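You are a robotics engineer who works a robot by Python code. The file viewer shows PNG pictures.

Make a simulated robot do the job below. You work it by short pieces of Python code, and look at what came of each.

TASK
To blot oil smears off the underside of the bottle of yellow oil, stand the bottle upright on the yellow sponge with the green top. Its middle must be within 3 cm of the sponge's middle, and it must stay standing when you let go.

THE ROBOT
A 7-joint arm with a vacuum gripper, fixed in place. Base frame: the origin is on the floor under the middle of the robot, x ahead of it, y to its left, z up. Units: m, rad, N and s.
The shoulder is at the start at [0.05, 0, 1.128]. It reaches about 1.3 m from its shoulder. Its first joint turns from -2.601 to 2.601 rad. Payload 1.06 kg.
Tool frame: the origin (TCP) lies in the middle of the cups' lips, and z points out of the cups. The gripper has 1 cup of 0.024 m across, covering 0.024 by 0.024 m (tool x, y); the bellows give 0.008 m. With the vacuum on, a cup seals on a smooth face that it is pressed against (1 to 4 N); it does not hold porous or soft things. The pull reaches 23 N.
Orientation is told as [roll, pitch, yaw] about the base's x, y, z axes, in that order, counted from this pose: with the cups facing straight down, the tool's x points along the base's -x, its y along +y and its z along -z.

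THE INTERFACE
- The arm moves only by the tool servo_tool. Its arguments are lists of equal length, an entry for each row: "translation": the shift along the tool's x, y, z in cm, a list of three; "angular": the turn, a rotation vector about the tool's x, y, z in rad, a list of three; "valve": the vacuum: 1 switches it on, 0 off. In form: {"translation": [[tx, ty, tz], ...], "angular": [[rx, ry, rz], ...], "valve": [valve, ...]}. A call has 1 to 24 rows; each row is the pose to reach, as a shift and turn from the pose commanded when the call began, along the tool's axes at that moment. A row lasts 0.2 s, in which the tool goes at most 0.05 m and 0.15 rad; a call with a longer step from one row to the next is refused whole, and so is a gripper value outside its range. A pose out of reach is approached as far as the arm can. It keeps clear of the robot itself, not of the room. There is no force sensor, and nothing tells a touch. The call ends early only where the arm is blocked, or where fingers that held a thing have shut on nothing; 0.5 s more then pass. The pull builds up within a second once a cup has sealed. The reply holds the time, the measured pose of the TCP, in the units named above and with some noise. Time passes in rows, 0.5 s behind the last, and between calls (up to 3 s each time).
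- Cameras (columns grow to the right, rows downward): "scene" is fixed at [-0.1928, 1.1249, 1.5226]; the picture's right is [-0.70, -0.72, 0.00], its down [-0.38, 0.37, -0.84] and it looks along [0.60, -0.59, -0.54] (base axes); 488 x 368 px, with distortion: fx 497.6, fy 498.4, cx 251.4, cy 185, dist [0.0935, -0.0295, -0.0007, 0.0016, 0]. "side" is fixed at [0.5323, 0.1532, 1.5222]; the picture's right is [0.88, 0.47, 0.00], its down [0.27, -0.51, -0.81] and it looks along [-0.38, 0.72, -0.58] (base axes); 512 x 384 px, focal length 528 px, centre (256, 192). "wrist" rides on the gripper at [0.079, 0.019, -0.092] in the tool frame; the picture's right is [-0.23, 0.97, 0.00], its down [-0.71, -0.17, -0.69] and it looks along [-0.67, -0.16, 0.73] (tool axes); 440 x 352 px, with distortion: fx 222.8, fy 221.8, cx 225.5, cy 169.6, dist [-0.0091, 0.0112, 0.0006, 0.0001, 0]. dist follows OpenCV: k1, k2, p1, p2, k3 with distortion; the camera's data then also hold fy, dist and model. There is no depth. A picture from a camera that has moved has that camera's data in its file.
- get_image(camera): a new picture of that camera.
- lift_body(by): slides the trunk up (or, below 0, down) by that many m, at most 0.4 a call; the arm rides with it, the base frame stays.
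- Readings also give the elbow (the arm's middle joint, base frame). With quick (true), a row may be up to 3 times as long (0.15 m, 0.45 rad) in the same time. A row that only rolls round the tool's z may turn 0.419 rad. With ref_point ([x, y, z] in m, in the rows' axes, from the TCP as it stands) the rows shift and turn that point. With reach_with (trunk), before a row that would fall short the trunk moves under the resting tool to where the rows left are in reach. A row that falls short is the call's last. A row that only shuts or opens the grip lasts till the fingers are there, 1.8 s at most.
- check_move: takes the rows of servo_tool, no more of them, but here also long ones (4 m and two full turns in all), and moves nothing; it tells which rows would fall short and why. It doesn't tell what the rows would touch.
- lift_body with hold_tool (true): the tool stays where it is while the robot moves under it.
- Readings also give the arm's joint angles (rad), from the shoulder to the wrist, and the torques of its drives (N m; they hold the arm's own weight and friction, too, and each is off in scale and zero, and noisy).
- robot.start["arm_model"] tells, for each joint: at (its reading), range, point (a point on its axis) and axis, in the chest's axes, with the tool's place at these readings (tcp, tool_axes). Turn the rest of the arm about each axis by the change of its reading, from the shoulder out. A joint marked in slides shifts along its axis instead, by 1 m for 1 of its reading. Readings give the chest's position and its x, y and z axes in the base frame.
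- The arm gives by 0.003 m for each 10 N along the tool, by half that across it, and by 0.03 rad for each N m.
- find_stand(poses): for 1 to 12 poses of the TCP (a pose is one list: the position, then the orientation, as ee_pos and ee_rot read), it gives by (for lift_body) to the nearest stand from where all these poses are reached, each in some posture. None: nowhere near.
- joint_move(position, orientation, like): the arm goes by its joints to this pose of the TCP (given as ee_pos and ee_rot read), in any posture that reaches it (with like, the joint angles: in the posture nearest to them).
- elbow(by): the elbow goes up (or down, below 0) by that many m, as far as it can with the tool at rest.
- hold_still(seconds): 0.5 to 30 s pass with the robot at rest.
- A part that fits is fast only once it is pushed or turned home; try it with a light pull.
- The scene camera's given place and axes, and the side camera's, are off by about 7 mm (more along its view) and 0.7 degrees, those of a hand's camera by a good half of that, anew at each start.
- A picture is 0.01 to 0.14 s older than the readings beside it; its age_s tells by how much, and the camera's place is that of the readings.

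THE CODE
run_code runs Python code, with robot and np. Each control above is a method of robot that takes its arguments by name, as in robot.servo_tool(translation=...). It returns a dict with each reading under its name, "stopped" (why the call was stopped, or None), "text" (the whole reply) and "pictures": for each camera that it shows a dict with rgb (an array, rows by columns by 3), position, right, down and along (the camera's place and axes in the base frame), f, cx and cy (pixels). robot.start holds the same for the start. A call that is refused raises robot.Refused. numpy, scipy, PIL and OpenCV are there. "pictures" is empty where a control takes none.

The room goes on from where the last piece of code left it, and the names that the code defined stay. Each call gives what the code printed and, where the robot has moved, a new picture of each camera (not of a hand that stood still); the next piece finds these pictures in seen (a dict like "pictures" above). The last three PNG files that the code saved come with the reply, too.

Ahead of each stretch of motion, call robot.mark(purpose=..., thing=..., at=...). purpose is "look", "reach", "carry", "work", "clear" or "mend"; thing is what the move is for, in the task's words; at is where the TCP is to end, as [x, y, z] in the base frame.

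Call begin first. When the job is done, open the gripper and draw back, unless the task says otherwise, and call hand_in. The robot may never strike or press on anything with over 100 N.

Request:
begin()

```text
The code runs in /workdir/runs/start0.
time_s: 0.0
ee_pos: [0.0042, 0.6356, 1.1734]
ee_rot: [0.001, 0.001, 0.001]
joint angles: [-1.642, 1.93, 0.099, 0.099, 0.0, -1.93, 1.642]
joint torques: [-1.82, 18.31, 13.36, 6.63, 0.24, -0.07, 0.0]
elbow: [0.0095, 0.541, 1.3325]
trunk travel left (down, up): [-0.623, 0.087]
chest position: [-0.0007, 0.0003, 1.1277]
chest axes: [[1.0, 0.0004, 0.0], [-0.0004, 1.0, -0.0002], [0.0, 0.0002, 1.0]]
at 0 s; pictures: scene, wrist, side
```

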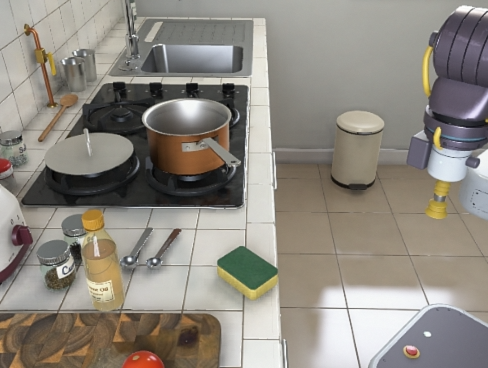

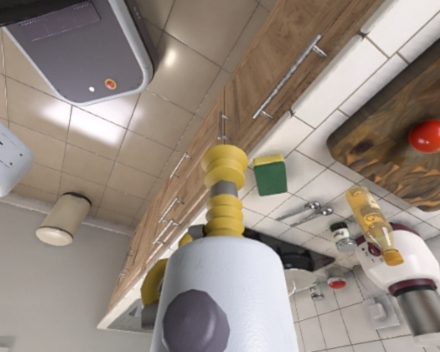

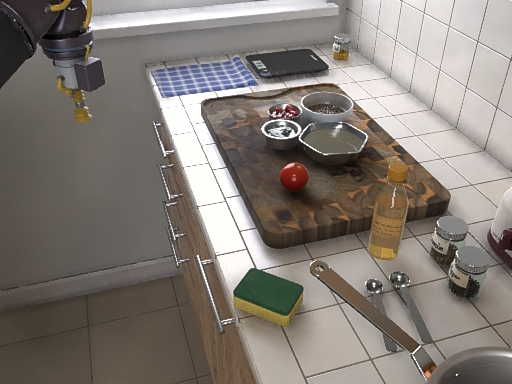

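```python
import cv2, json
from PIL import Image
S=robot.start
print(S.keys())
for k,v in S.items():
    if k not in('pictures','text'): print(k,v)
for c,p in S['pictures'].items():
    print(c,{k:v for k,v in p.items() if k!='rgb'})
    Image.fromarray(p['rgb']).resize((p['rgb'].shape[1]*3,p['rgb'].shape[0]*3),Image.BICUBIC).save(f'{c}0.png')
```

```text
dict_keys(['stopped', 'text', 'time_s', 'ee_pos', 'ee_rot', 'joint angles', 'joint torques', 'elbow', 'trunk travel left (down, up)', 'chest position', 'chest axes', 'pictures', 'arm_model'])
stopped None
time_s 0.0
ee_pos [0.0042, 0.6356, 1.1734]
ee_rot [0.001, 0.001, 0.001]
joint angles [-1.642, 1.93, 0.099, 0.099, 0.0, -1.93, 1.642]
joint torques [-1.82, 18.31, 13.36, 6.63, 0.24, -0.07, 0.0]
elbow [0.0095, 0.541, 1.3325]
trunk travel left (down, up) [-0.623, 0.087]
chest position [-0.0007, 0.0003, 1.1277]
chest axes [[1.0, 0.0004, 0.0], [-0.0004, 1.0, -0.0002], [0.0, 0.0002, 1.0]]
arm_model {'at': [-1.64218, 1.93033, 0.09983, 0.09983, 0.0, -1.93033, 1.64183], 'range': [[-2.56563, 2.56563], [0.66323, 2.40855], [0.0, 0.31416], [0.0, 0.31416], [-2.86234, 2.86234], [-2.00713, 2.00713], [-3.00197, 3.00197]], 'point': [[0.05, -0.0002, -0.1299], [0.05, -0.0002, 0.0001], [0.0193, 0.4292, 0.1619], [0.0113, 0.5411, 0.2041], [0.0113, 0.5411, 0.2041], [0.0046, 0.6345, 0.2393], [0.0046, 0.6345, 0.1743]], 'axis': [[0.0, 0.0002, -1.0], [0.9975, 0.0713, 0.0], [-0.0668, 0.9336, 0.3519], [-0.0668, 0.9336, 0.3519], [-0.0668, 0.9336, 0.3519], [0.9975, 0.0713, 0.0], [0.0, 0.0001, -1.0]], 'slides': [False, False, True, True, False, False, False], 'tcp': [0.0047, 0.6345, 0.0463], 'tool_axes': [[-1.0, -0.0004, 0.0], [-0.0004, 1.0, 0.0001], [0.0, 0.0001, -1.0]]}
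scene {'position': array([-0.1928,  1.1249,  1.5226]), 'right': array([-0.6976, -0.7165,  0.    ]), 'down': array([-0.3847,  0.3745, -0.8437]), 'along': array([ 0.6045, -0.5885, -0.5369]), 'f': 497.6, 'cx': 251.4, 'cy': 185.0, 'fy': 498.4, 'dist': array([ 0.0935, -0.0295, -0.0007,  0.0016,  0.    ]), 'model': 'radial', 'age_s': 0.024}
wrist {'position': array([-0.0743,  0.6547,  1.2665]), 'right': array([ 2.347e-01,  9.720e-01, -7.000e-04]), 'down': array([ 0.7088, -0.1707,  0.6845]), 'along': array([ 0.6653, -0.1611, -0.729 ]), 'f': 222.8, 'cx': 225.5, 'cy': 169.6, 'fy': 221.8, 'dist': array([-0.0091,  0.0112,  0.0006,  0.0001,  0.    ]), 'model': 'radial', 'age_s': 0.049}
side {'position': array([0.5323, 0.1532, 1.5222]), 'right': array([0.8845, 0.4665, 0.    ]), 'down': array([ 0.2714, -0.5146, -0.8133]), 'along': array([-0.3795,  0.7194, -0.5818]), 'f': 527.5, 'cx': 256.0, 'cy': 192.0, 'age_s': 0.054}
at 0 s; pictures: scene0.png, wrist0.png, side0.png
```

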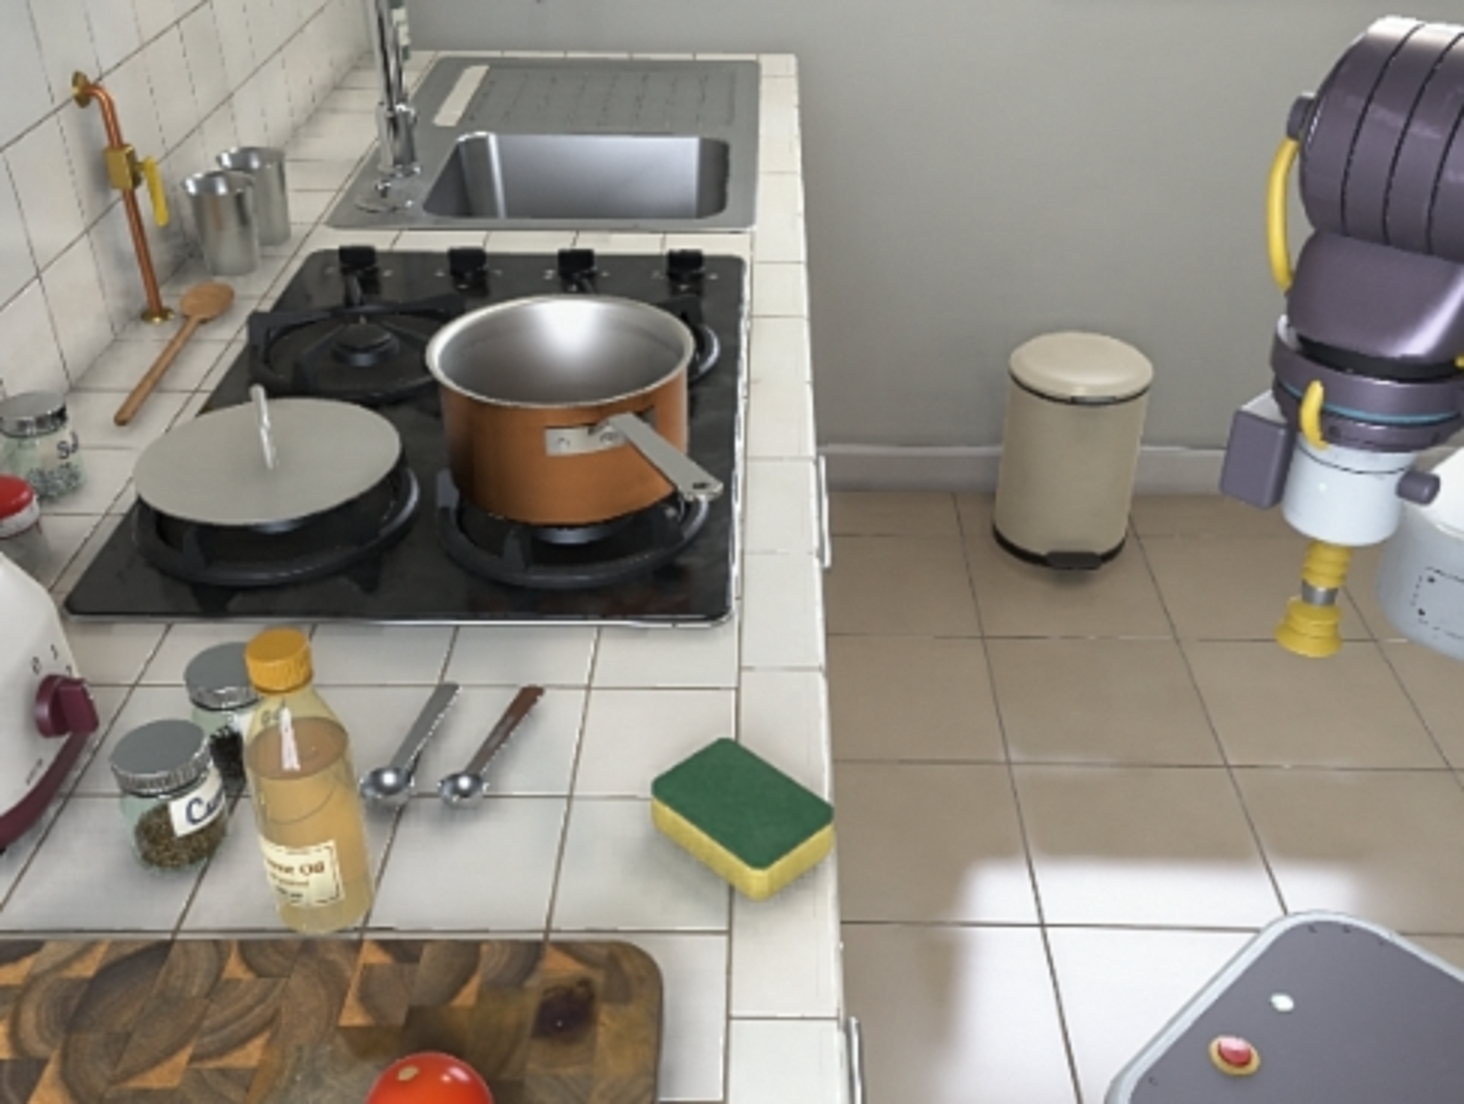

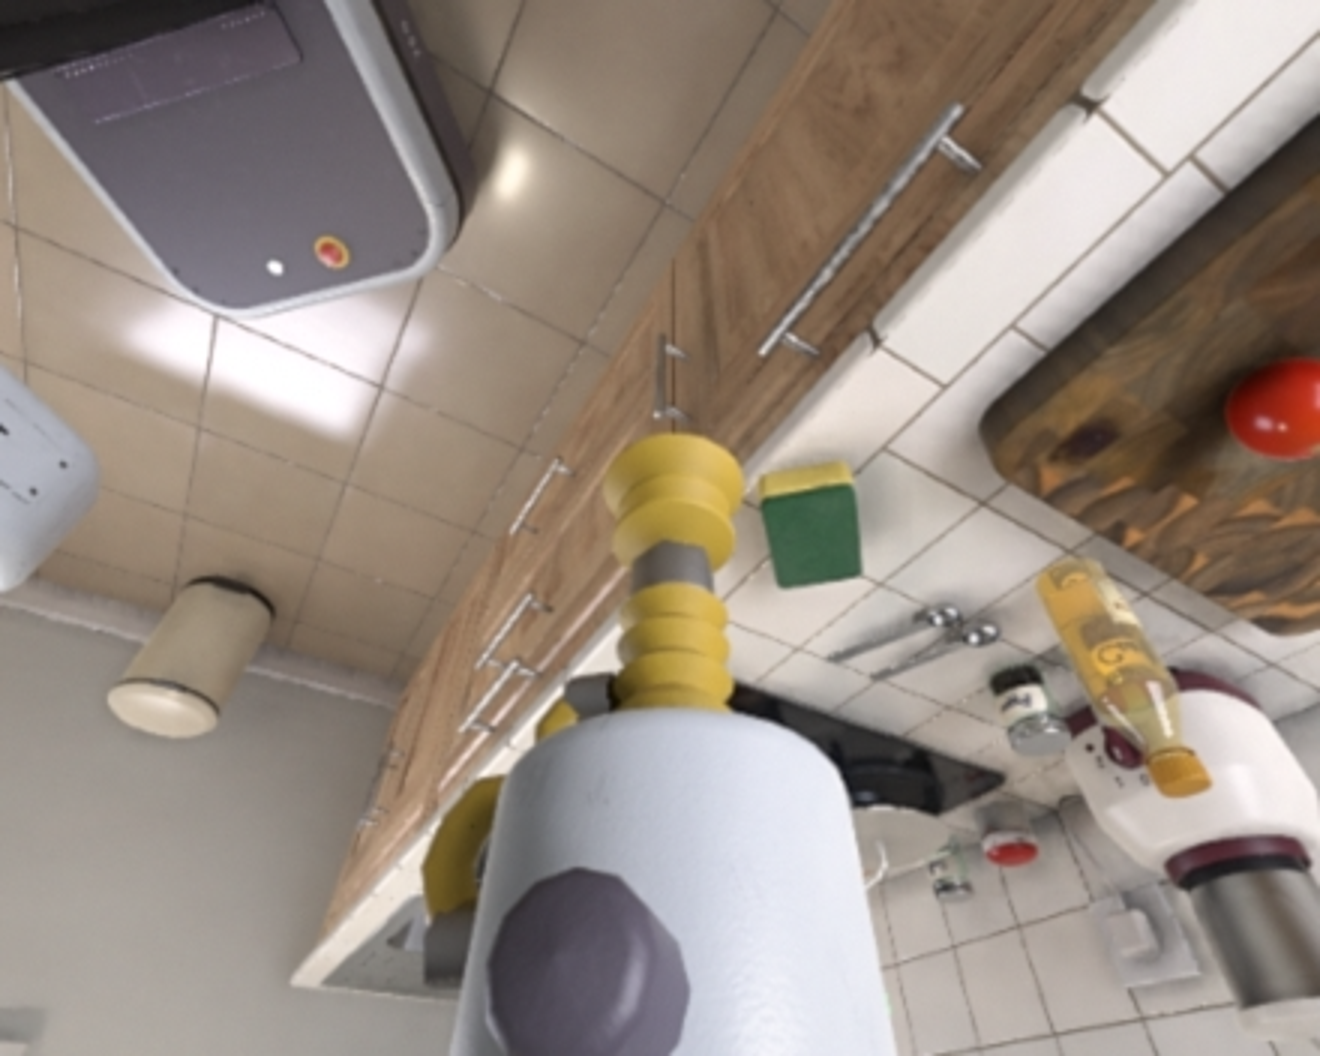

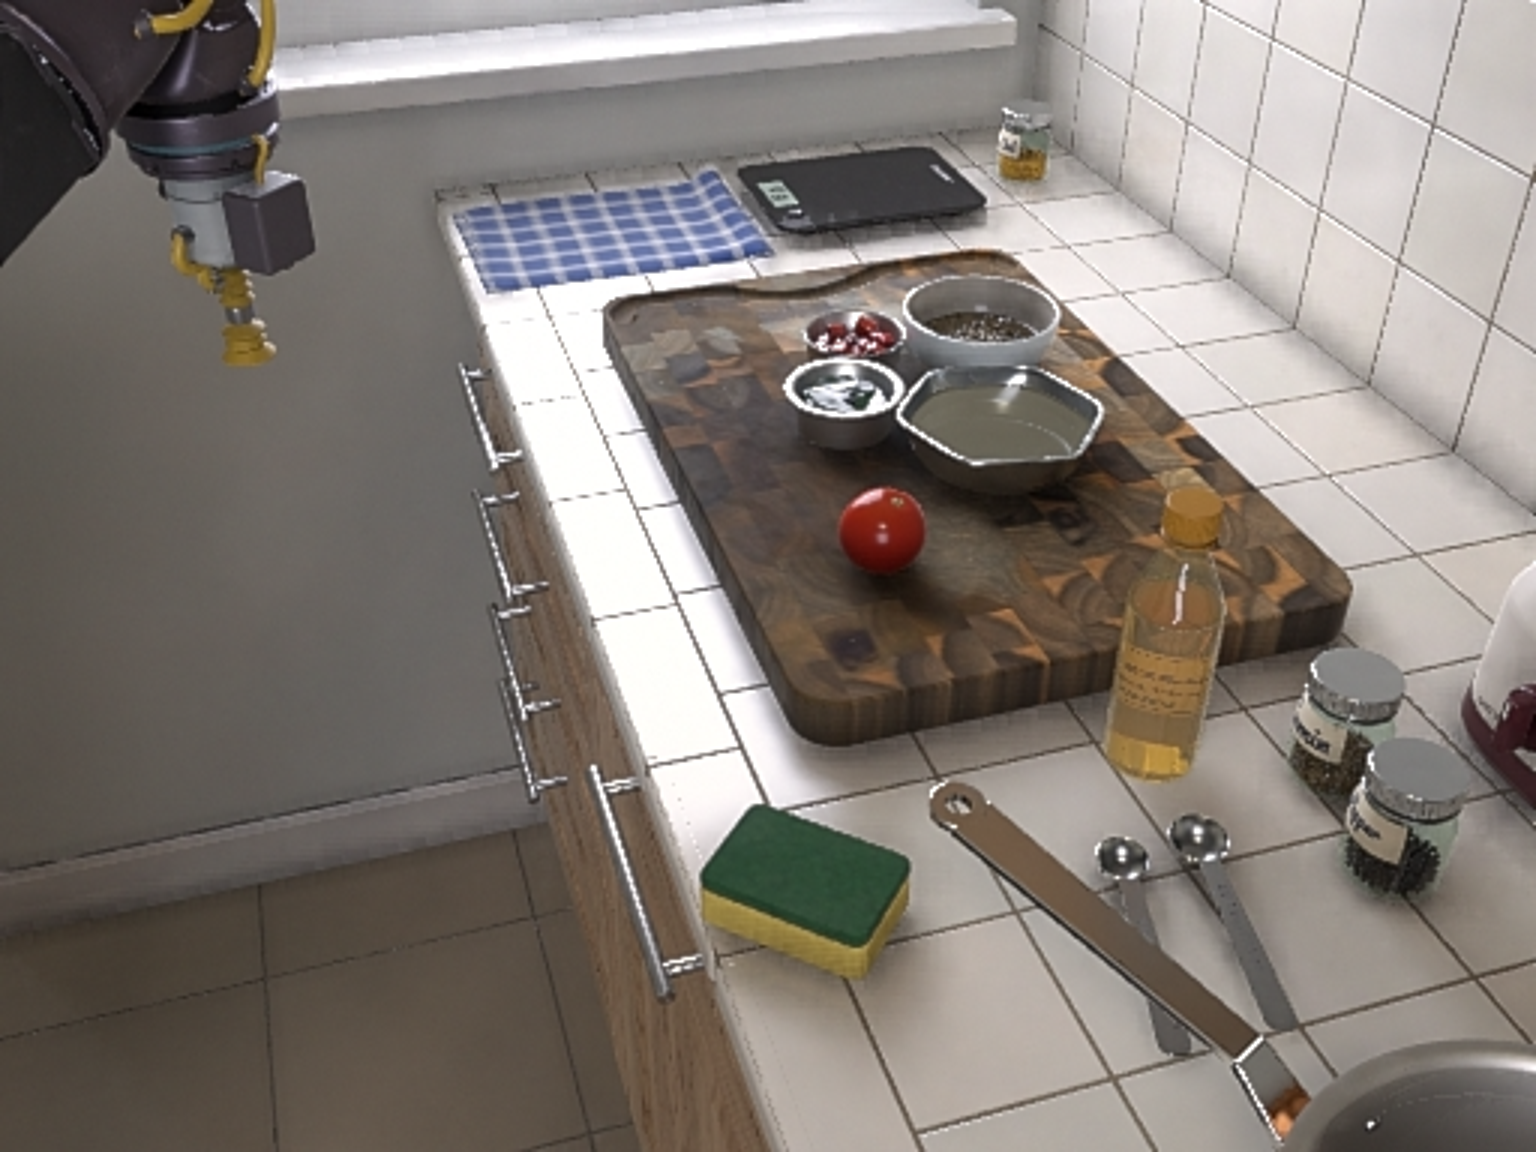

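```python
def grab(c,n=6):
    ps=[robot.get_image(camera=c)['pictures'][c] for _ in range(n)]
    p=dict(ps[-1]); p['rgb']=np.mean([q['rgb'].astype(float) for q in ps],0).round().astype(np.uint8)
    for k in('position','right','down','along'): p[k]=np.mean([q[k] for q in ps],0)
    return p
P0={c:grab(c) for c in('scene','side','wrist')}
from PIL import ImageDraw
def crop(p,x0,y0,x1,y1,s,name=None,pts=(),step=10):
    im=Image.fromarray(p['rgb'][y0:y1,x0:x1]).resize(((x1-x0)*s,(y1-y0)*s),Image.BICUBIC)
    d=ImageDraw.Draw(im)
    for x in range((x0//step+1)*step,x1,step):
        X=(x-x0+.5)*s; d.line([X,0,X,8],fill='red'); d.text((X-8,9),str(x),fill='red')
    for y in range((y0//step+1)*step,y1,step):
        Y=(y-y0+.5)*s; d.line([0,Y,8,Y],fill='red'); d.text((10,Y-5),str(y),fill='red')
    for (u,v) in pts:
        X=(u-x0+.5)*s;Y=(v-y0+.5)*s; d.ellipse([X-1.5,Y-1.5,X+1.5,Y+1.5],fill='cyan')
    if name: im.save(name)
    return im
crop(P0['scene'],30,195,170,325,8,'a.png')
crop(P0['side'],350,145,500,305,7,'b.png')
crop(P0['wrist'],240,140,420,290,7,'c.png')
```

```text
at 0 s; pictures: a.png, b.png, c.png
```

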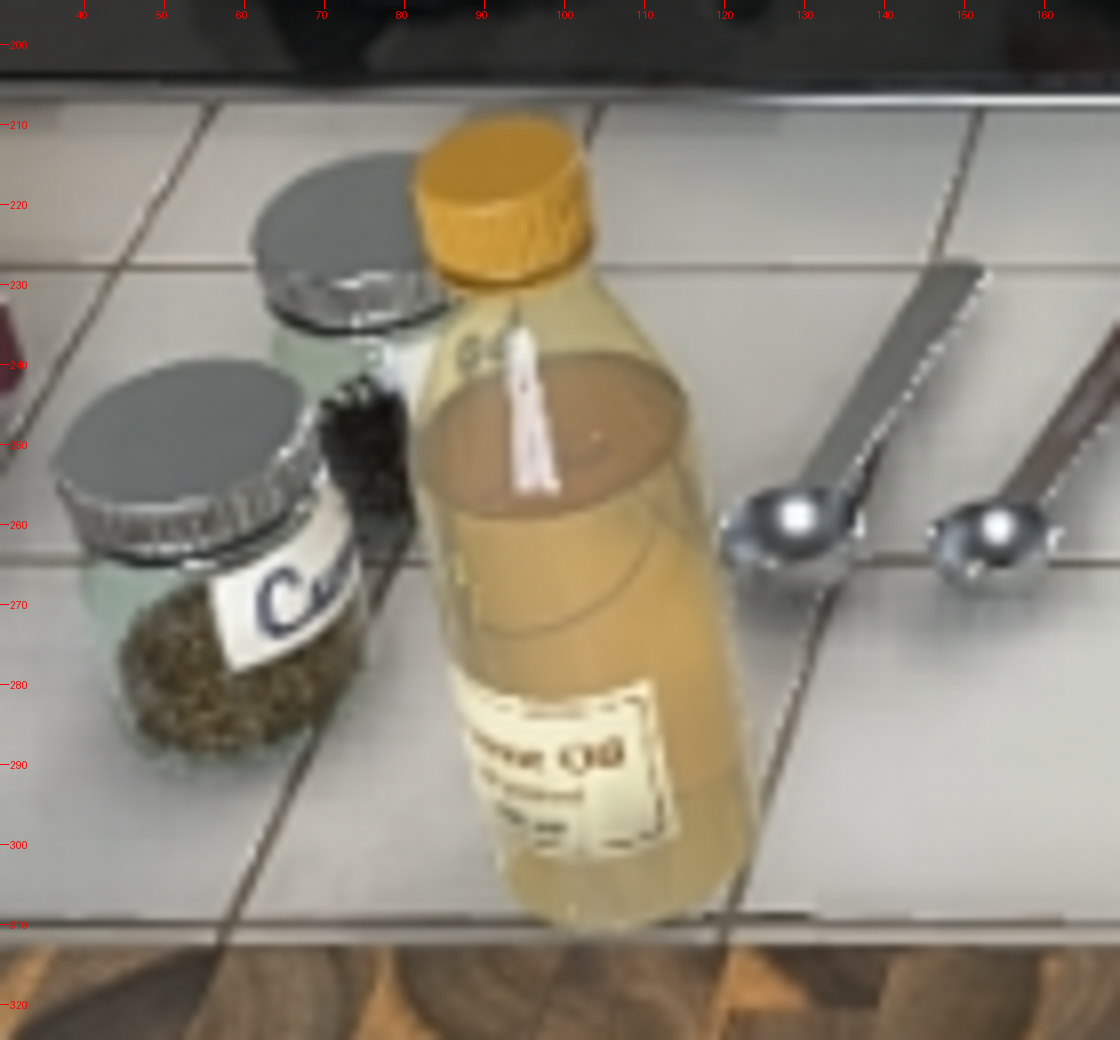

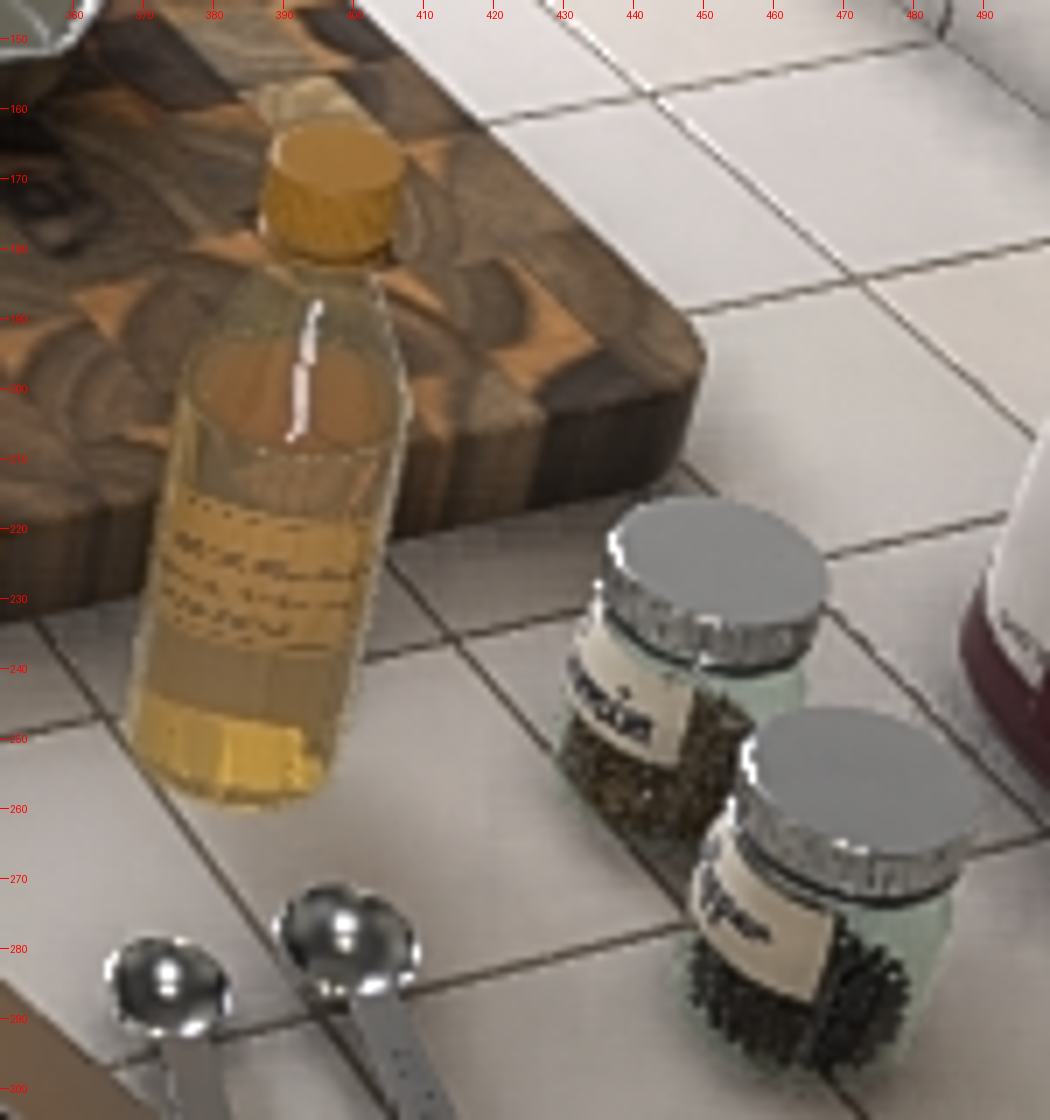

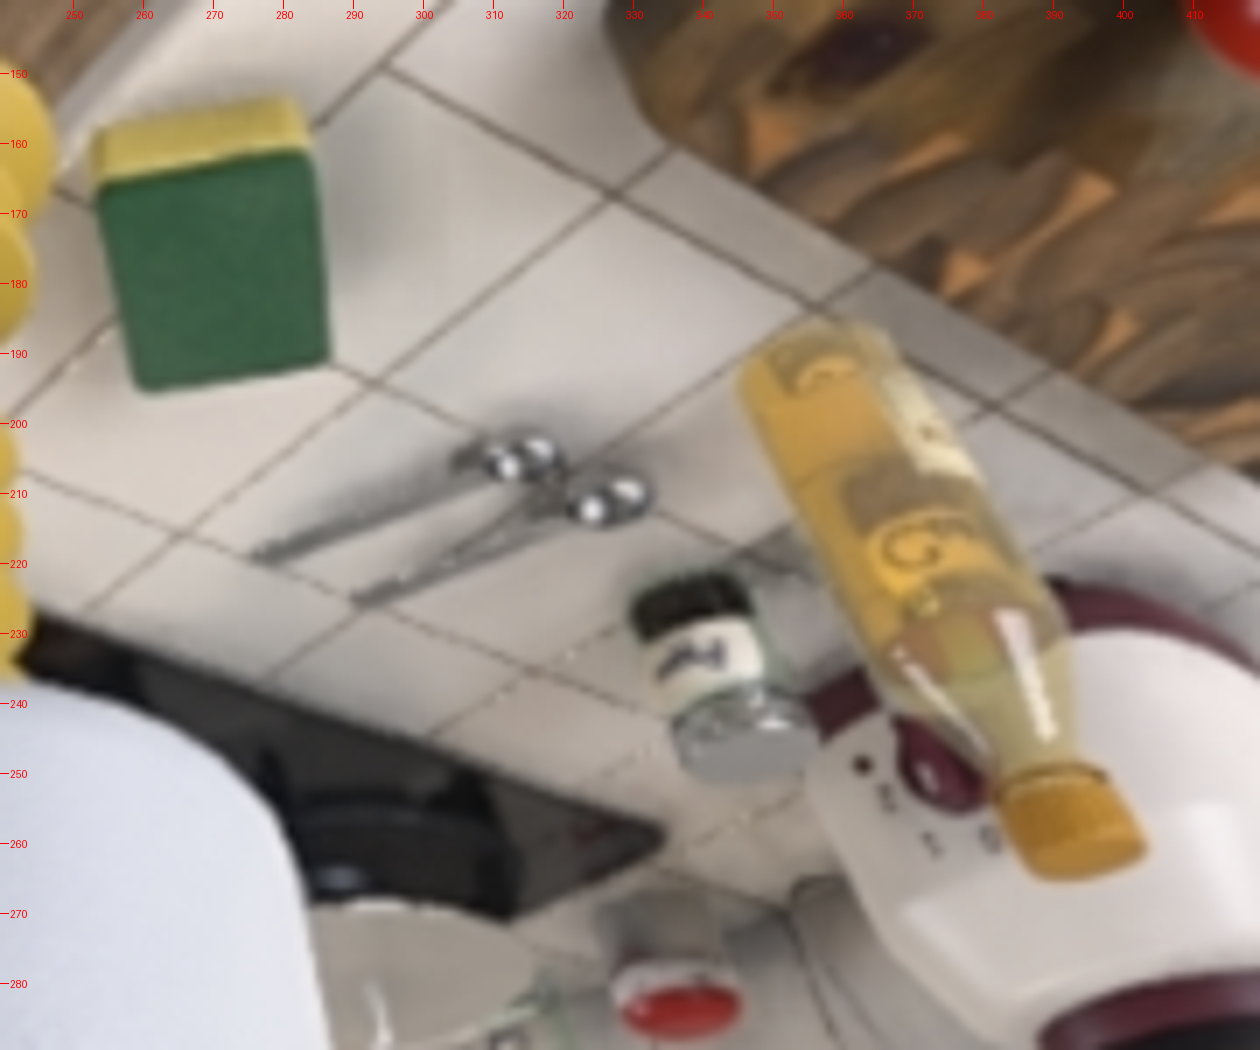

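```python
crop(P0['scene'],140,200,300,350,7,'a.png')
crop(P0['side'],200,220,390,384,6,'b.png')
a=crop(P0['scene'],410,170,465,230,10); b=crop(P0['side'],55,80,110,140,10)
im=Image.new('RGB',(1100,600)); im.paste(a,(0,0)); im.paste(b,(550,0)); im.save('c.png')
def K(p): return np.array([[p['f'],0,p['cx']],[0,p.get('fy',p['f']),p['cy']],[0,0,1.]])
def Rm(p):
    R=np.array([p['right'],p['down'],p['along']]).T
    u,s,vt=np.linalg.svd(R); return u@vt
def ray(p,uv):
    n=cv2.undistortPoints(np.array([[uv]],float),K(p),np.array(p.get('dist',np.zeros(5)),float))[0,0]
    d=Rm(p)@np.array([n[0],n[1],1]); return np.array(p['position']),d/np.linalg.norm(d)
def proj(p,X):
    X=np.atleast_2d(np.array(X,float)); Xc=(X-p['position'])@Rm(p)
    return cv2.projectPoints(Xc,np.zeros(3),np.zeros(3),K(p),np.array(p.get('dist',np.zeros(5)),float))[0][:,0]
def tri(obs):
    A=np.zeros((3,3));b=np.zeros(3)
    for p,uv in obs:
        o,d=ray(p,uv);M=np.eye(3)-np.outer(d,d);A+=M;b+=M@o
    X=np.linalg.solve(A,b)
    return X,[ (proj(p,X)[0]-uv).round(1) for p,uv in obs]
def onz(p,uv,z):
    o,d=ray(p,uv); return o+d*(z-o[2])/d[2]
np.set_printoptions(precision=4,suppress=True)
sc,sd,wr=P0['scene'],P0['side'],P0['wrist']
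print(tri([(sc,(91.7,214.3)),(sd,(397.8,167.3)),(wr,(394.2,261.6))]))
print(tri([(sc,(91.7,214.3)),(sd,(397.8,167.3))]))
print(tri([(sc,(247,267)),(sd,(268,291)),(wr,(271,179))]))
print(proj(sc,S['ee_pos']),proj(sd,S['ee_pos']),proj(wr,S['ee_pos']))
```

```text
(array([0.4085, 0.8685, 1.0784]), [array([2.7, 2.3]), array([ 2.5, -1.5]), array([0.2, 0.7])])
(array([0.4087, 0.8681, 1.0791]), [array([2.8, 1.8]), array([ 2.6, -1.8])])
(array([0.2848, 0.6678, 0.9291]), [array([1.2, 1.1]), array([ 1.8, -0.9]), array([-0.6,  0.4])])
[[432.2206 215.1616]] [[ 85.8431 116.1556]] [[225.3548 160.904 ]]
at 0 s; pictures: a.png, b.png, c.png
```

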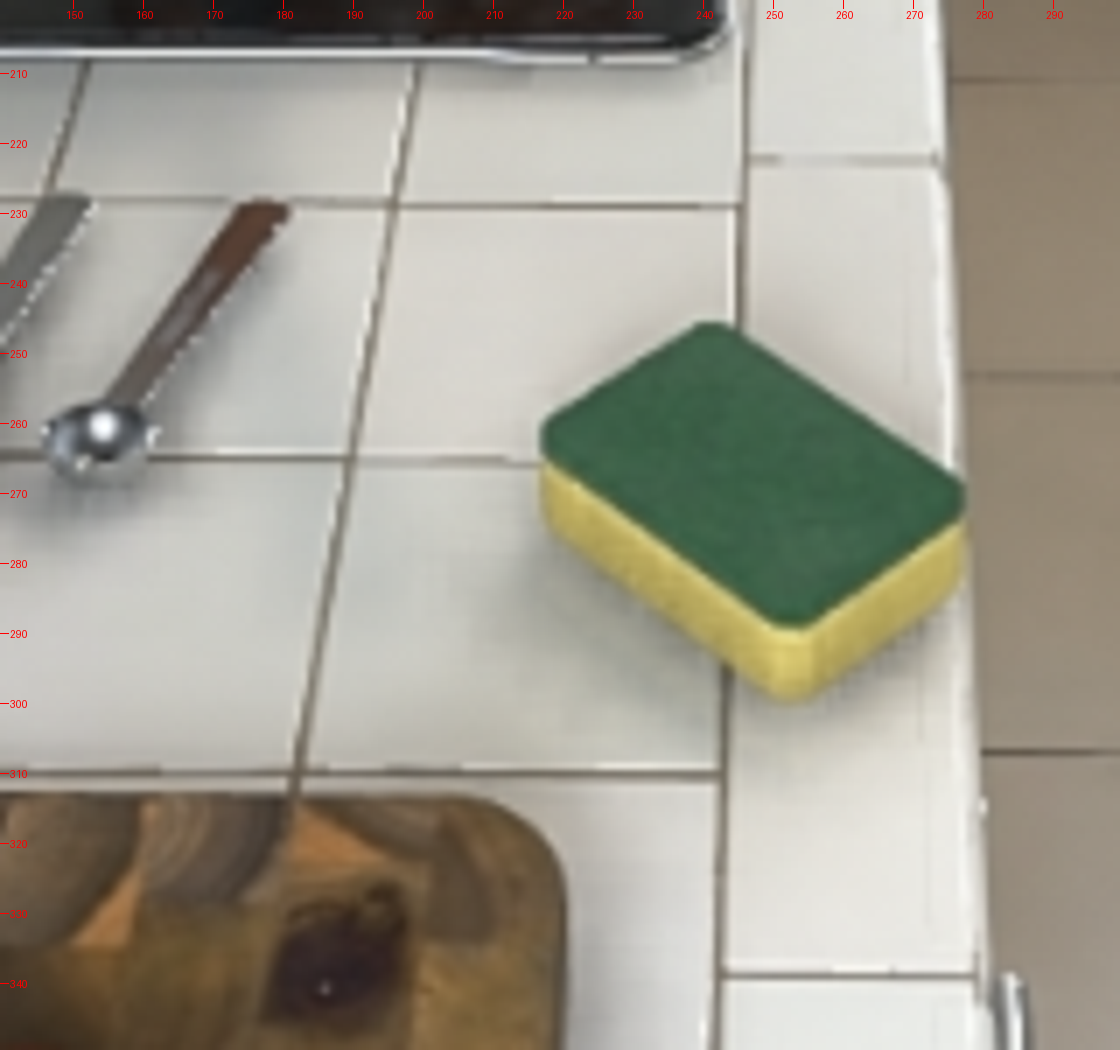

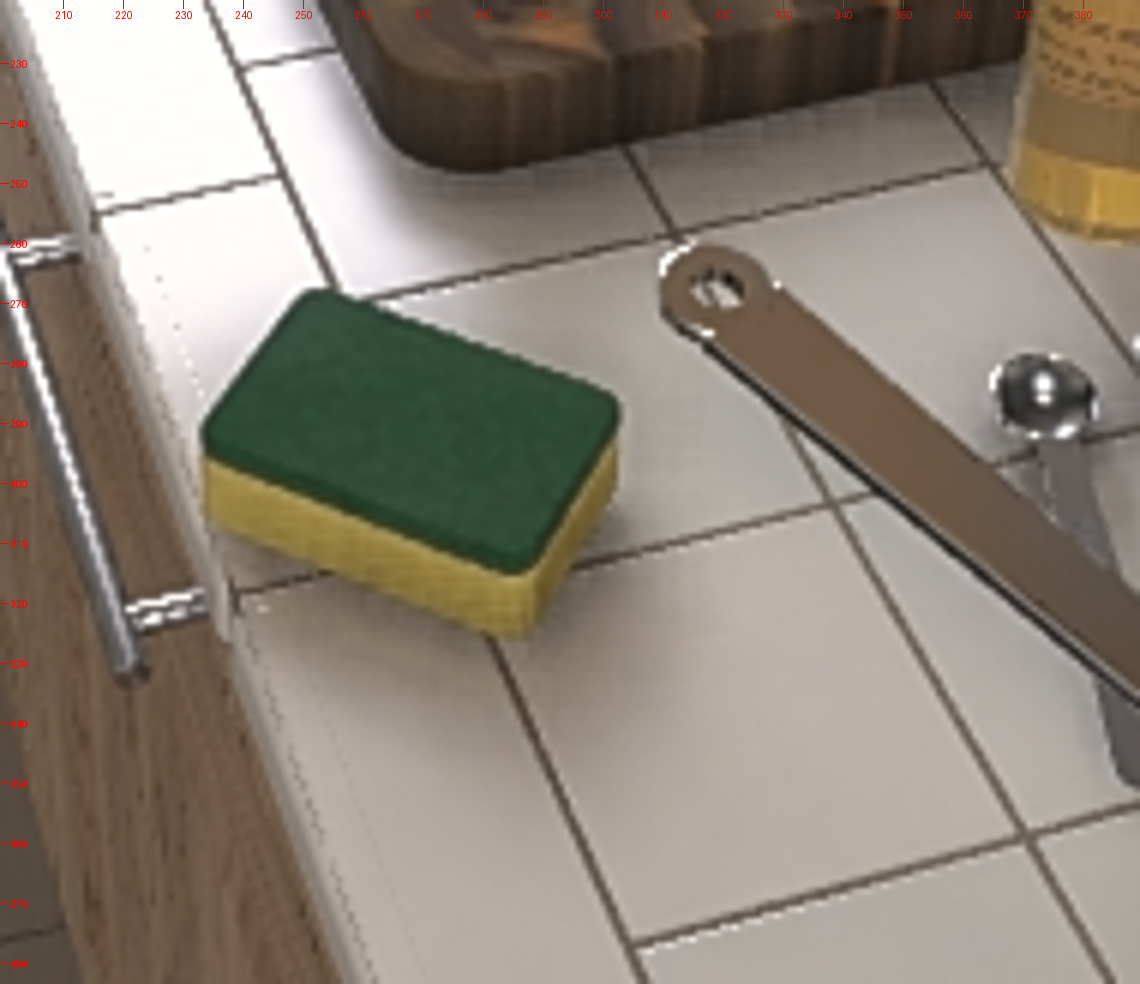

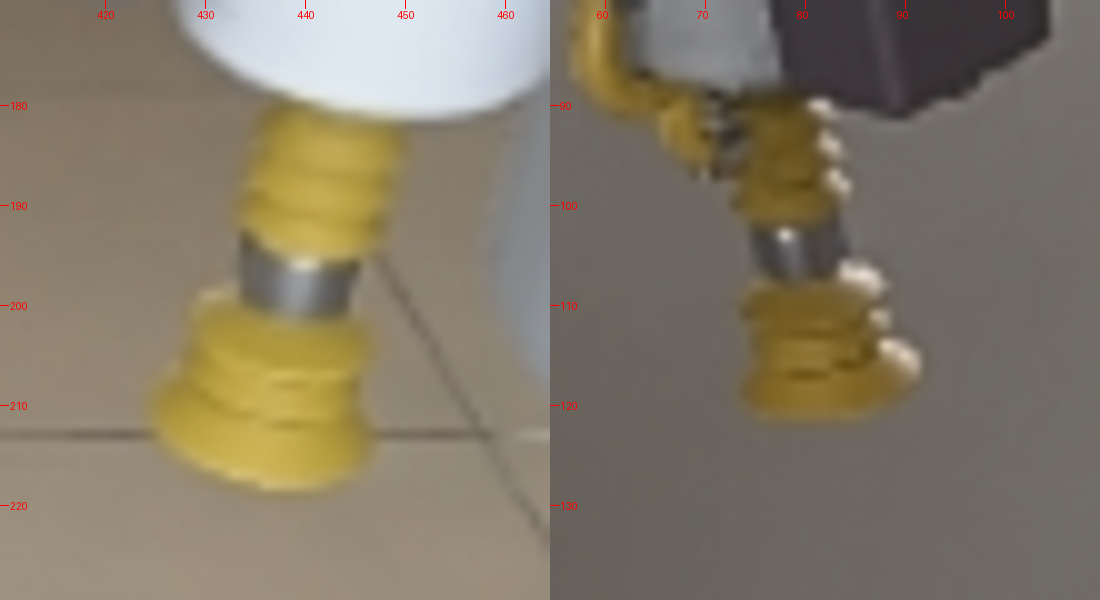

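```python
from scipy.optimize import least_squares
from scipy.spatial.transform import Rotation as Rot
crop(wr,190,135,260,205,12,'a.png',pts=proj(wr,[np.array(S['ee_pos'])+.012*np.array([np.cos(t),np.sin(t),0]) for t in np.linspace(0,6.28,40)]))
R0=np.diag([-1.,1,-1])
def Rtool(r): return Rot.from_euler('xyz',r).as_matrix()@R0
def adj(p,x):
    q=dict(p);R=Rm(p);q['position']=np.array(p['position'])+R@x[:3];R2=R@Rot.from_rotvec(x[3:6]).as_matrix()
    q['right'],q['down'],q['along']=R2.T;return q
ci={'scene':0,'side':1,'wrist':2}
tiles=[('scene',sc,{(0,0):(242.6,310.2),(1,0):(182.0,309.8),(2,0):(120.8,309.3),(3,0):(58.3,309.4),(1,1):(189.5,265.1),(3,1):(79.3,264.6),(0,2):(245.3,229.0),(1,2):(195.8,228.6),(4,2):(44.3,227.8)}),
('side',sd,{(1,0):(311.8,258.6),(2,0):(364.0,246.8),(3,0):(414.2,235.6),(1,1):(338.2,303.5),(2,1):(394.7,289.7),(0,2):(304.8,377.0),(1,2):(370.7,358.8),(0,-1):(239.5,231.0),(5,-1):(472,184.5),(5,-2):(442.3,158.2)}),
('wrist',wr,{(0,0):(294.3,149.0),(1,0):(327.1,167.6),(2,0):(356,183.7),(3,0):(381.4,197.6),(4,0):(403.9,209.9),(1,1):(293.2,194.3),(1,2):(266.0,215.7),(3,1):(345.8,218.2),(3,2):(315.5,235.7)})]
known=[('scene',sc,S['ee_pos'],(435.8,212.0)),('side',sd,S['ee_pos'],(82.6,117.6)),('wrist',wr,S['ee_pos'],(224.3,161.5))]
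free={'cap':[('scene',sc,(91.7,214.3)),('side',sd,(397.8,167.3)),('wrist',wr,(394.2,261.6))],
'cumin':[('scene',sc,(52.3,248.2)),('side',sd,(452.3,224.4))],
'pepper':[('scene',sc,(76,221.2)),('side',sd,(472.6,255.6)),('wrist',wr,(346.5,246.5))],
'handle':[('scene',sc,(234.5,162)),('side',sd,(319,267.5))]}
def BA(verbose=True):
    names=list(free)
    x0=np.r_[np.zeros(18),0.25,0.72,0.9,0.8,0.1,0.1,np.concatenate([tri([(p,uv) for c,p,uv in free[n]])[0] for n in names])]
    def res(x,show=False):
        r=[]
        cam=lambda c,p:adj(p,x[6*ci[c]:6*ci[c]+6])
        o=x[18:21];a=x[21];e1=np.array([np.cos(a),np.sin(a),0])*x[22];e2=np.array([np.sin(a),-np.cos(a),0])*x[23]
        for c,p,d in tiles:
            e=proj(cam(c,p),[o+i*e1+j*e2 for i,j in d])-np.array(list(d.values()))
            w=np.array([[1.2 if i==0 else .35] for i,j in d])
            r+=list((e/w).ravel())
            if show: print(c,dict(zip(d,e.round(1).tolist())))
        for c,p,X,uv in known:
            e=proj(cam(c,p),X)[0]-uv; r+=list(e/.7)
            if show: print('known',c,e)
        for k,n in enumerate(names):
            for c,p,uv in free[n]:
                e=proj(cam(c,p),x[24+3*k:27+3*k])[0]-uv; r+=list(e/(.4 if n=='cap' else .8))
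                if show: print(n,c,e)
        for c,k in ci.items():
            s=.55 if c=='wrist' else 1
            r+=list(x[6*k:6*k+3]/(np.array([.004,.004,.007])*s))+list(x[6*k+3:6*k+6]/(.008*s))
        return np.array(r)
    s=least_squares(res,x0,x_scale=.01); x=s.x
    sdv=np.sqrt(np.diag(np.linalg.inv(s.jac.T@s.jac)))
    if verbose:
        res(x,True); print(x[:18].reshape(3,6),x[18:24],sdv[18:24])
    out={n:x[24+3*k:27+3*k] for k,n in enumerate(names)}
    for k,n in enumerate(names): print(n,out[n],sdv[24+3*k:27+3*k])
    return x,out
X,pts=BA()
```

```text
scene {(0, 0): [0.5, 0.1], (1, 0): [0.0, -0.1], (2, 0): [-0.2, 0.2], (3, 0): [-0.0, 0.2], (1, 1): [0.2, -0.1], (3, 1): [-0.3, -0.2], (0, 2): [0.4, 0.1], (1, 2): [0.1, 0.0], (4, 2): [0.3, -0.2]}
side {(1, 0): [0.1, -0.2], (2, 0): [0.4, 0.0], (3, 0): [0.1, 0.2], (1, 1): [-0.0, -0.0], (2, 1): [0.4, -0.2], (0, 2): [-0.8, 0.3], (1, 2): [-0.3, 0.0], (0, -1): [-0.7, 0.1], (5, -1): [-0.1, 0.1], (5, -2): [-0.4, -0.0]}
wrist {(0, 0): [-0.5, -0.1], (1, 0): [0.1, -0.1], (2, 0): [-0.0, -0.1], (3, 0): [-0.2, 0.0], (4, 0): [-0.3, 0.1], (1, 1): [-0.1, 0.1], (1, 2): [-0.1, 0.0], (3, 1): [-0.2, 0.1], (3, 2): [1.0, -0.4]}
known scene [-0.4743 -0.0348]
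known side [-0.0233 -0.0084]
known wrist [-0.013  -0.1363]
cap scene [0.1103 0.1663]
cap side [ 0.0874 -0.015 ]
cap wrist [0.0176 0.1565]
cumin scene [0.1515 0.1169]
cumin side [ 0.1532 -0.1132]
pepper scene [0.016  0.3111]
pepper side [-0.1583  0.302 ]
pepper wrist [0.2636 0.7822]
handle scene [-0.7725 -0.2864]
handle side [-0.5306  0.1949]
[[-0.005   0.004   0.0074 -0.0011  0.006  -0.0025]
 [ 0.0031 -0.0012 -0.0006  0.0003  0.0019  0.0024]
 [ 0.0004 -0.0007  0.0024 -0.0028  0.0018 -0.0016]] [0.2362 0.7256 0.9006 0.7854 0.1002 0.1083] [0.0018 0.0013 0.0022 0.003  0.0007 0.0007]
cap [0.4097 0.8698 1.0764] [0.0029 0.0021 0.0013]
cumin [0.5075 0.9045 0.974 ] [0.0038 0.0028 0.0022]
pepper [0.5496 0.8406 0.9734] [0.0039 0.0025 0.0022]
handle [0.3837 0.6072 1.073 ] [0.0027 0.0019 0.0017]
at 0 s; pictures: a.png
```

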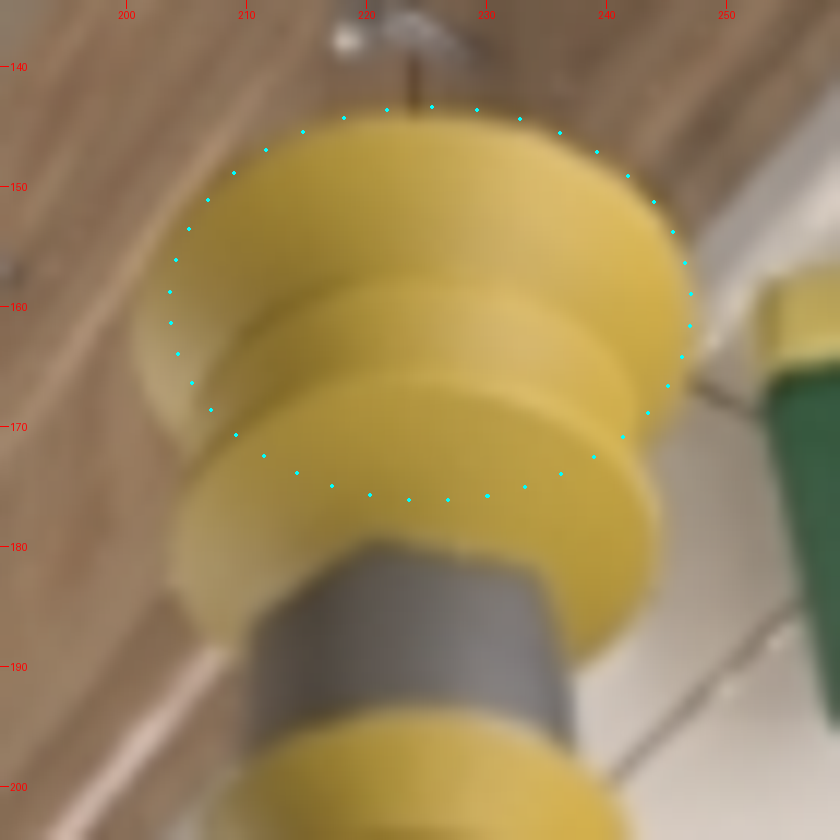

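```python
def cam(c,p): return adj(p,X[6*ci[c]:6*ci[c]+6])
SC,SD,WR=cam('scene',sc),cam('side',sd),cam('wrist',wr)
def green_contour(p,box):
    x0,y0,x1,y1=box;s=6
    im=cv2.resize(p['rgb'][y0:y1,x0:x1],None,fx=s,fy=s,interpolation=cv2.INTER_CUBIC).astype(int)
    m=((im[...,1]-im[...,0])>14).astype(np.uint8)
    c=max(cv2.findContours(m,cv2.RETR_EXTERNAL,cv2.CHAIN_APPROX_NONE)[0],key=cv2.contourArea)[:,0]
    return (c+.5)/s-.5+[x0,y0]
cons=[(SC,green_contour(sc,(205,235,290,305))),(SD,green_contour(sd,(225,260,310,330))),(WR,green_contour(wr,(248,150,295,200)))]
def rrect(x,z):
    cx,cy,_,a,L,W,r,t=x;o=[]
    for k,(sx,sy) in enumerate([(1,1),(-1,1),(-1,-1),(1,-1)]):
        for th in np.linspace(k*np.pi/2,(k+1)*np.pi/2,8):
            u=sx*(L/2-r)+r*np.cos(th);v=sy*(W/2-r)+r*np.sin(th)
            o.append([cx+u*np.cos(a)-v*np.sin(a),cy+u*np.sin(a)+v*np.cos(a),z])
    return np.array(o)
D=np.array([[np.cos(t),np.sin(t)] for t in np.linspace(0,2*np.pi,72,endpoint=False)])
def rs(x):
    Q=np.r_[rrect(x,x[2]),rrect(x,x[2]-x[7])]
    return np.concatenate([(proj(p,Q)@D.T).max(0)-(c@D.T).max(0) for p,c in cons])
s=least_squares(rs,[.285,.668,.93,0,.095,.065,.007,.006],x_scale=.01);SP=s.x;print(SP,np.std(s.fun))
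circ=lambda c,r:[np.array(c)+r*np.array([np.cos(t),np.sin(t),0]) for t in np.linspace(0,6.28,30)]
cap=pts['cap']
M=circ(cap,.0145)+circ([cap[0],cap[1],.9006],.025)
a=crop(sc,70,200,135,320,8,pts=proj(SC,M));b=crop(sd,355,150,420,270,8,pts=proj(SD,M))
im=Image.new('RGB',(1040,960)); im.paste(a,(0,0)); im.paste(b,(520,0)); im.save('a.png')
print('blender knob',tri([(SC,(24,235)),(WR,(372,251))]), 'base edge',onz(SD,(490,245),.9))
print('tomato',tri([(SD,(293.6,176.5)),(WR,(426,136))]))
print(robot.find_stand(poses=[[*cap[:2],1.11,0,0,0],[*cap[:2],1.07,0,0,0],[*cap[:2],1.15,0,0,0],[SP[0],SP[1],1.15,0,0,0],[SP[0],SP[1],1.10,0,0,0]])['text'])
cmd=np.array(S['ee_pos'])
def rows(path,valve):
    T=[(R0.T@(np.array(p)-cmd)*100).tolist() for p in path]
    v=list(valve) if hasattr(valve,'__len__') else [valve]*len(T)
    return dict(translation=T,angular=[[0,0,0]]*len(T),valve=v)
def bez(ctrl,n):
    from math import comb
    ctrl=np.array(ctrl,float);m=len(ctrl)-1;t=np.linspace(0,1,400)[:,None]
    C=sum(comb(m,k)*t**k*(1-t)**(m-k)*ctrl[k] for k in range(m+1))
    L=np.r_[0,np.cumsum(np.linalg.norm(np.diff(C,axis=0),axis=1))]
    u=np.arange(1,n+1)/n;u=u*u*(3-2*u)
    return np.array([np.interp(u*L[-1],L,C[:,k]) for k in range(3)]).T
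hov=cap+[0,0,.025]
path=bez([cmd,cmd+(cap-cmd)*[.6,.6,0],[cap[0],cap[1],1.18],hov],18)
print(np.linalg.norm(np.diff(np.r_[[cmd],path],axis=0),axis=1),path)
print(robot.check_move(**rows(path,0))['text'])
```

```text
[0.2855 0.6698 0.9313 0.0037 0.0913 0.0621 0.007  0.0044] 0.36548799409231486
blender knob (array([0.5943, 0.9158, 0.9655]), [array([-0.2, -2.8]), array([ 0.1, -1.8])]) base edge [0.5745 0.9763 0.9   ]
tomato (array([0.2096, 0.9278, 0.9604]), [array([-0.5,  0.9]), array([1.3, 0.5])])
by: 0.0
[0.0044 0.0126 0.0198 0.0259 0.031  0.0351 0.0382 0.0402 0.0412 0.0412
 0.0402 0.0382 0.0351 0.031  0.0258 0.0196 0.0126 0.0044] [[0.008  0.6378 1.1734]
 [0.019  0.6441 1.1734]
 [0.0361 0.654  1.1734]
 [0.0585 0.667  1.1735]
 [0.0853 0.6825 1.1735]
 [0.1157 0.7    1.1735]
 [0.1488 0.7191 1.1734]
 [0.1836 0.7392 1.173 ]
 [0.2193 0.7598 1.1721]
 [0.2549 0.7804 1.1705]
 [0.2896 0.8005 1.1678]
 [0.3225 0.8194 1.1635]
 [0.3523 0.8367 1.1569]
 [0.3778 0.8514 1.1473]
 [0.3968 0.8624 1.1338]
 [0.4069 0.8682 1.118 ]
 [0.4095 0.8697 1.1058]
 [0.4097 0.8698 1.1014]]
every row is in reach
at 0 s; pictures: scene, wrist, side, a.png
```

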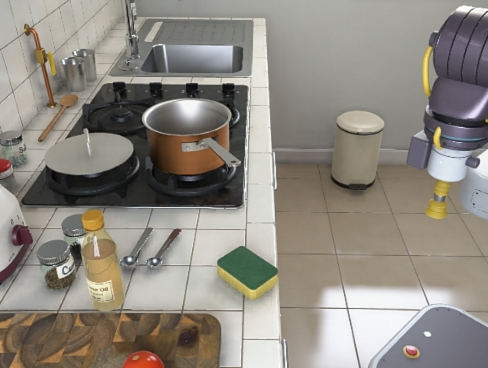

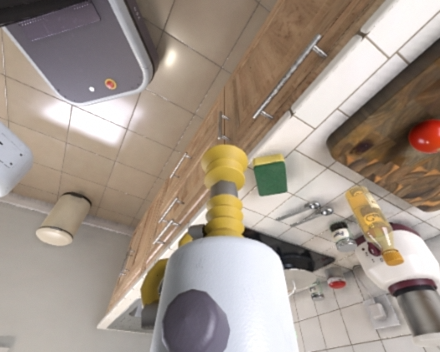

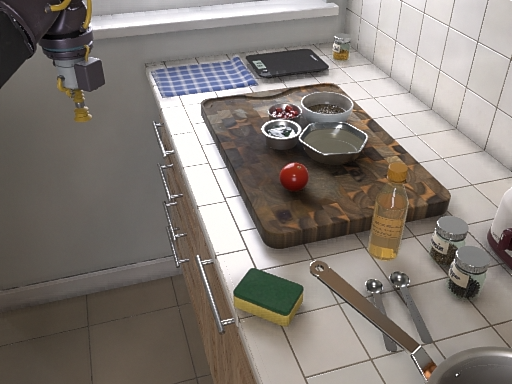

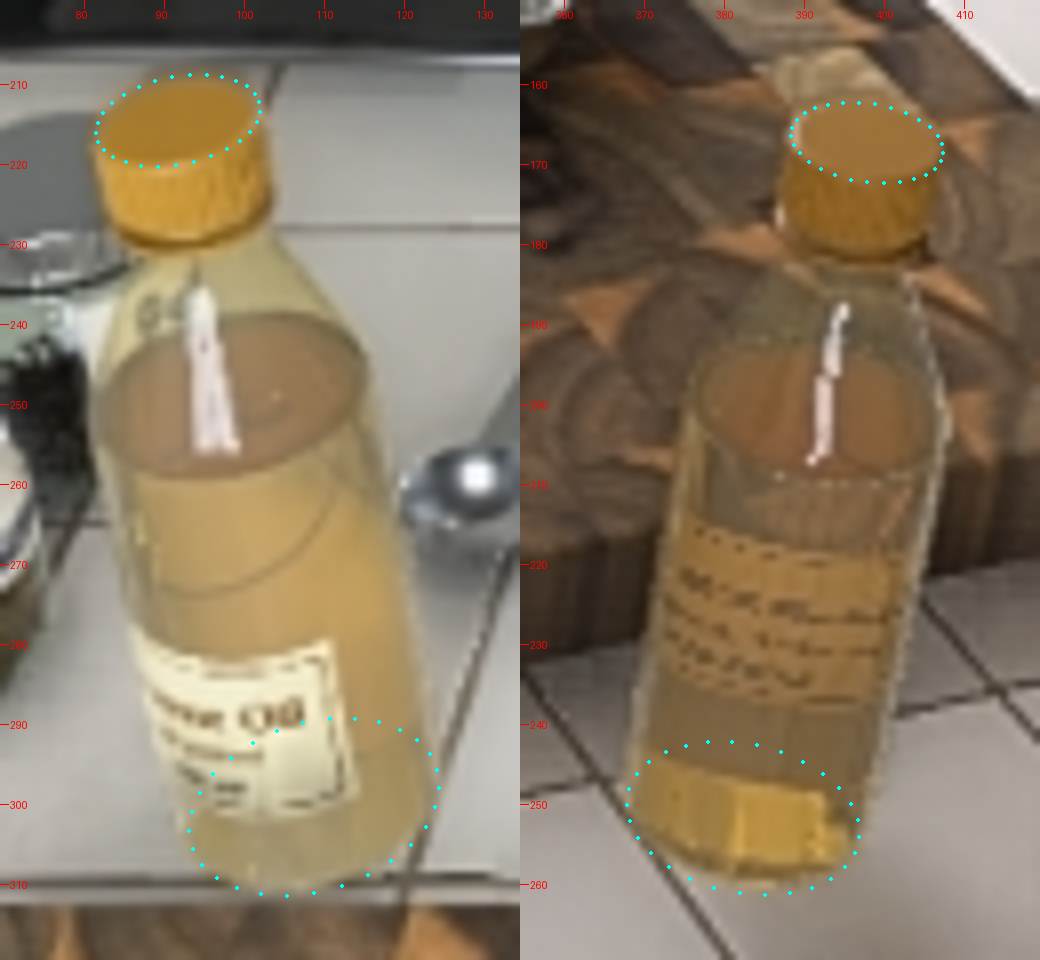

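```python
def go(path,valve):
    global cmd
    r=robot.servo_tool(**rows(path,valve)); print(r['text'])
    if r['stopped'] is None: cmd=np.array(path[-1],float)
    return r
robot.mark(purpose='reach',thing='bottle of yellow oil',at=cap.tolist())
r1=go(path,0)
```

```text
time_s: 4.2
ee_pos: [0.41, 0.87, 1.1013]
ee_rot: [0.001, 0.001, 0.003]
joint angles: [-1.178, 1.745, 0.237, 0.237, 0.0, -1.745, 1.176]
joint torques: [-1.69, 28.13, 7.11, 2.62, 0.27, -0.08, 0.01]
elbow: [0.3739, 0.7796, 1.2791]
joints allow a turn about the tool's z of: [1.745, -4.189]
trunk travel left (down, up): [-0.623, 0.087]
chest position: [-0.0007, 0.0004, 1.1277]
chest axes: [[1.0, 0.0, 0.0], [0.0, 1.0, -0.0002], [0.0, 0.0002, 1.0]]
at 4 s; pictures: scene, wrist, side
```

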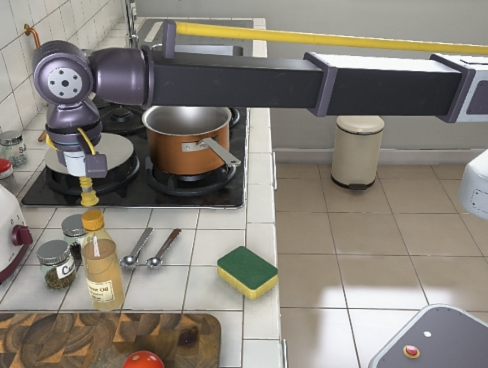

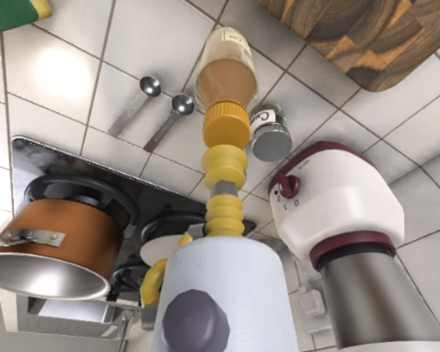

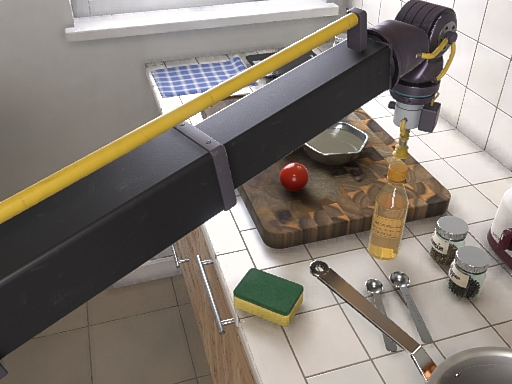

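```python
P1={c:grab(c) for c in ci}
tcp=np.array(r1['ee_pos'])
M=circ(cap,.0145)+circ(tcp,.0125)
crop(P1['scene'],65,170,115,240,14,'a.png',pts=proj(SC,M),step=5);crop(P1['side'],375,125,425,195,14,'b.png',pts=proj(SD,M),step=5)
crop(P1['wrist'],180,85,275,200,9,'c.png',pts=proj(cam('wrist',P1['wrist']),M))
print(proj(SC,tcp),proj(SD,tcp),proj(cam('wrist',P1['wrist']),[tcp,cap]))
```

```text
[[ 88.7433 200.5422]] [[400.6416 153.5993]] [[225.8109 163.0816]
 [225.3959 136.1984]]
at 4 s; pictures: a.png, b.png, c.png
```

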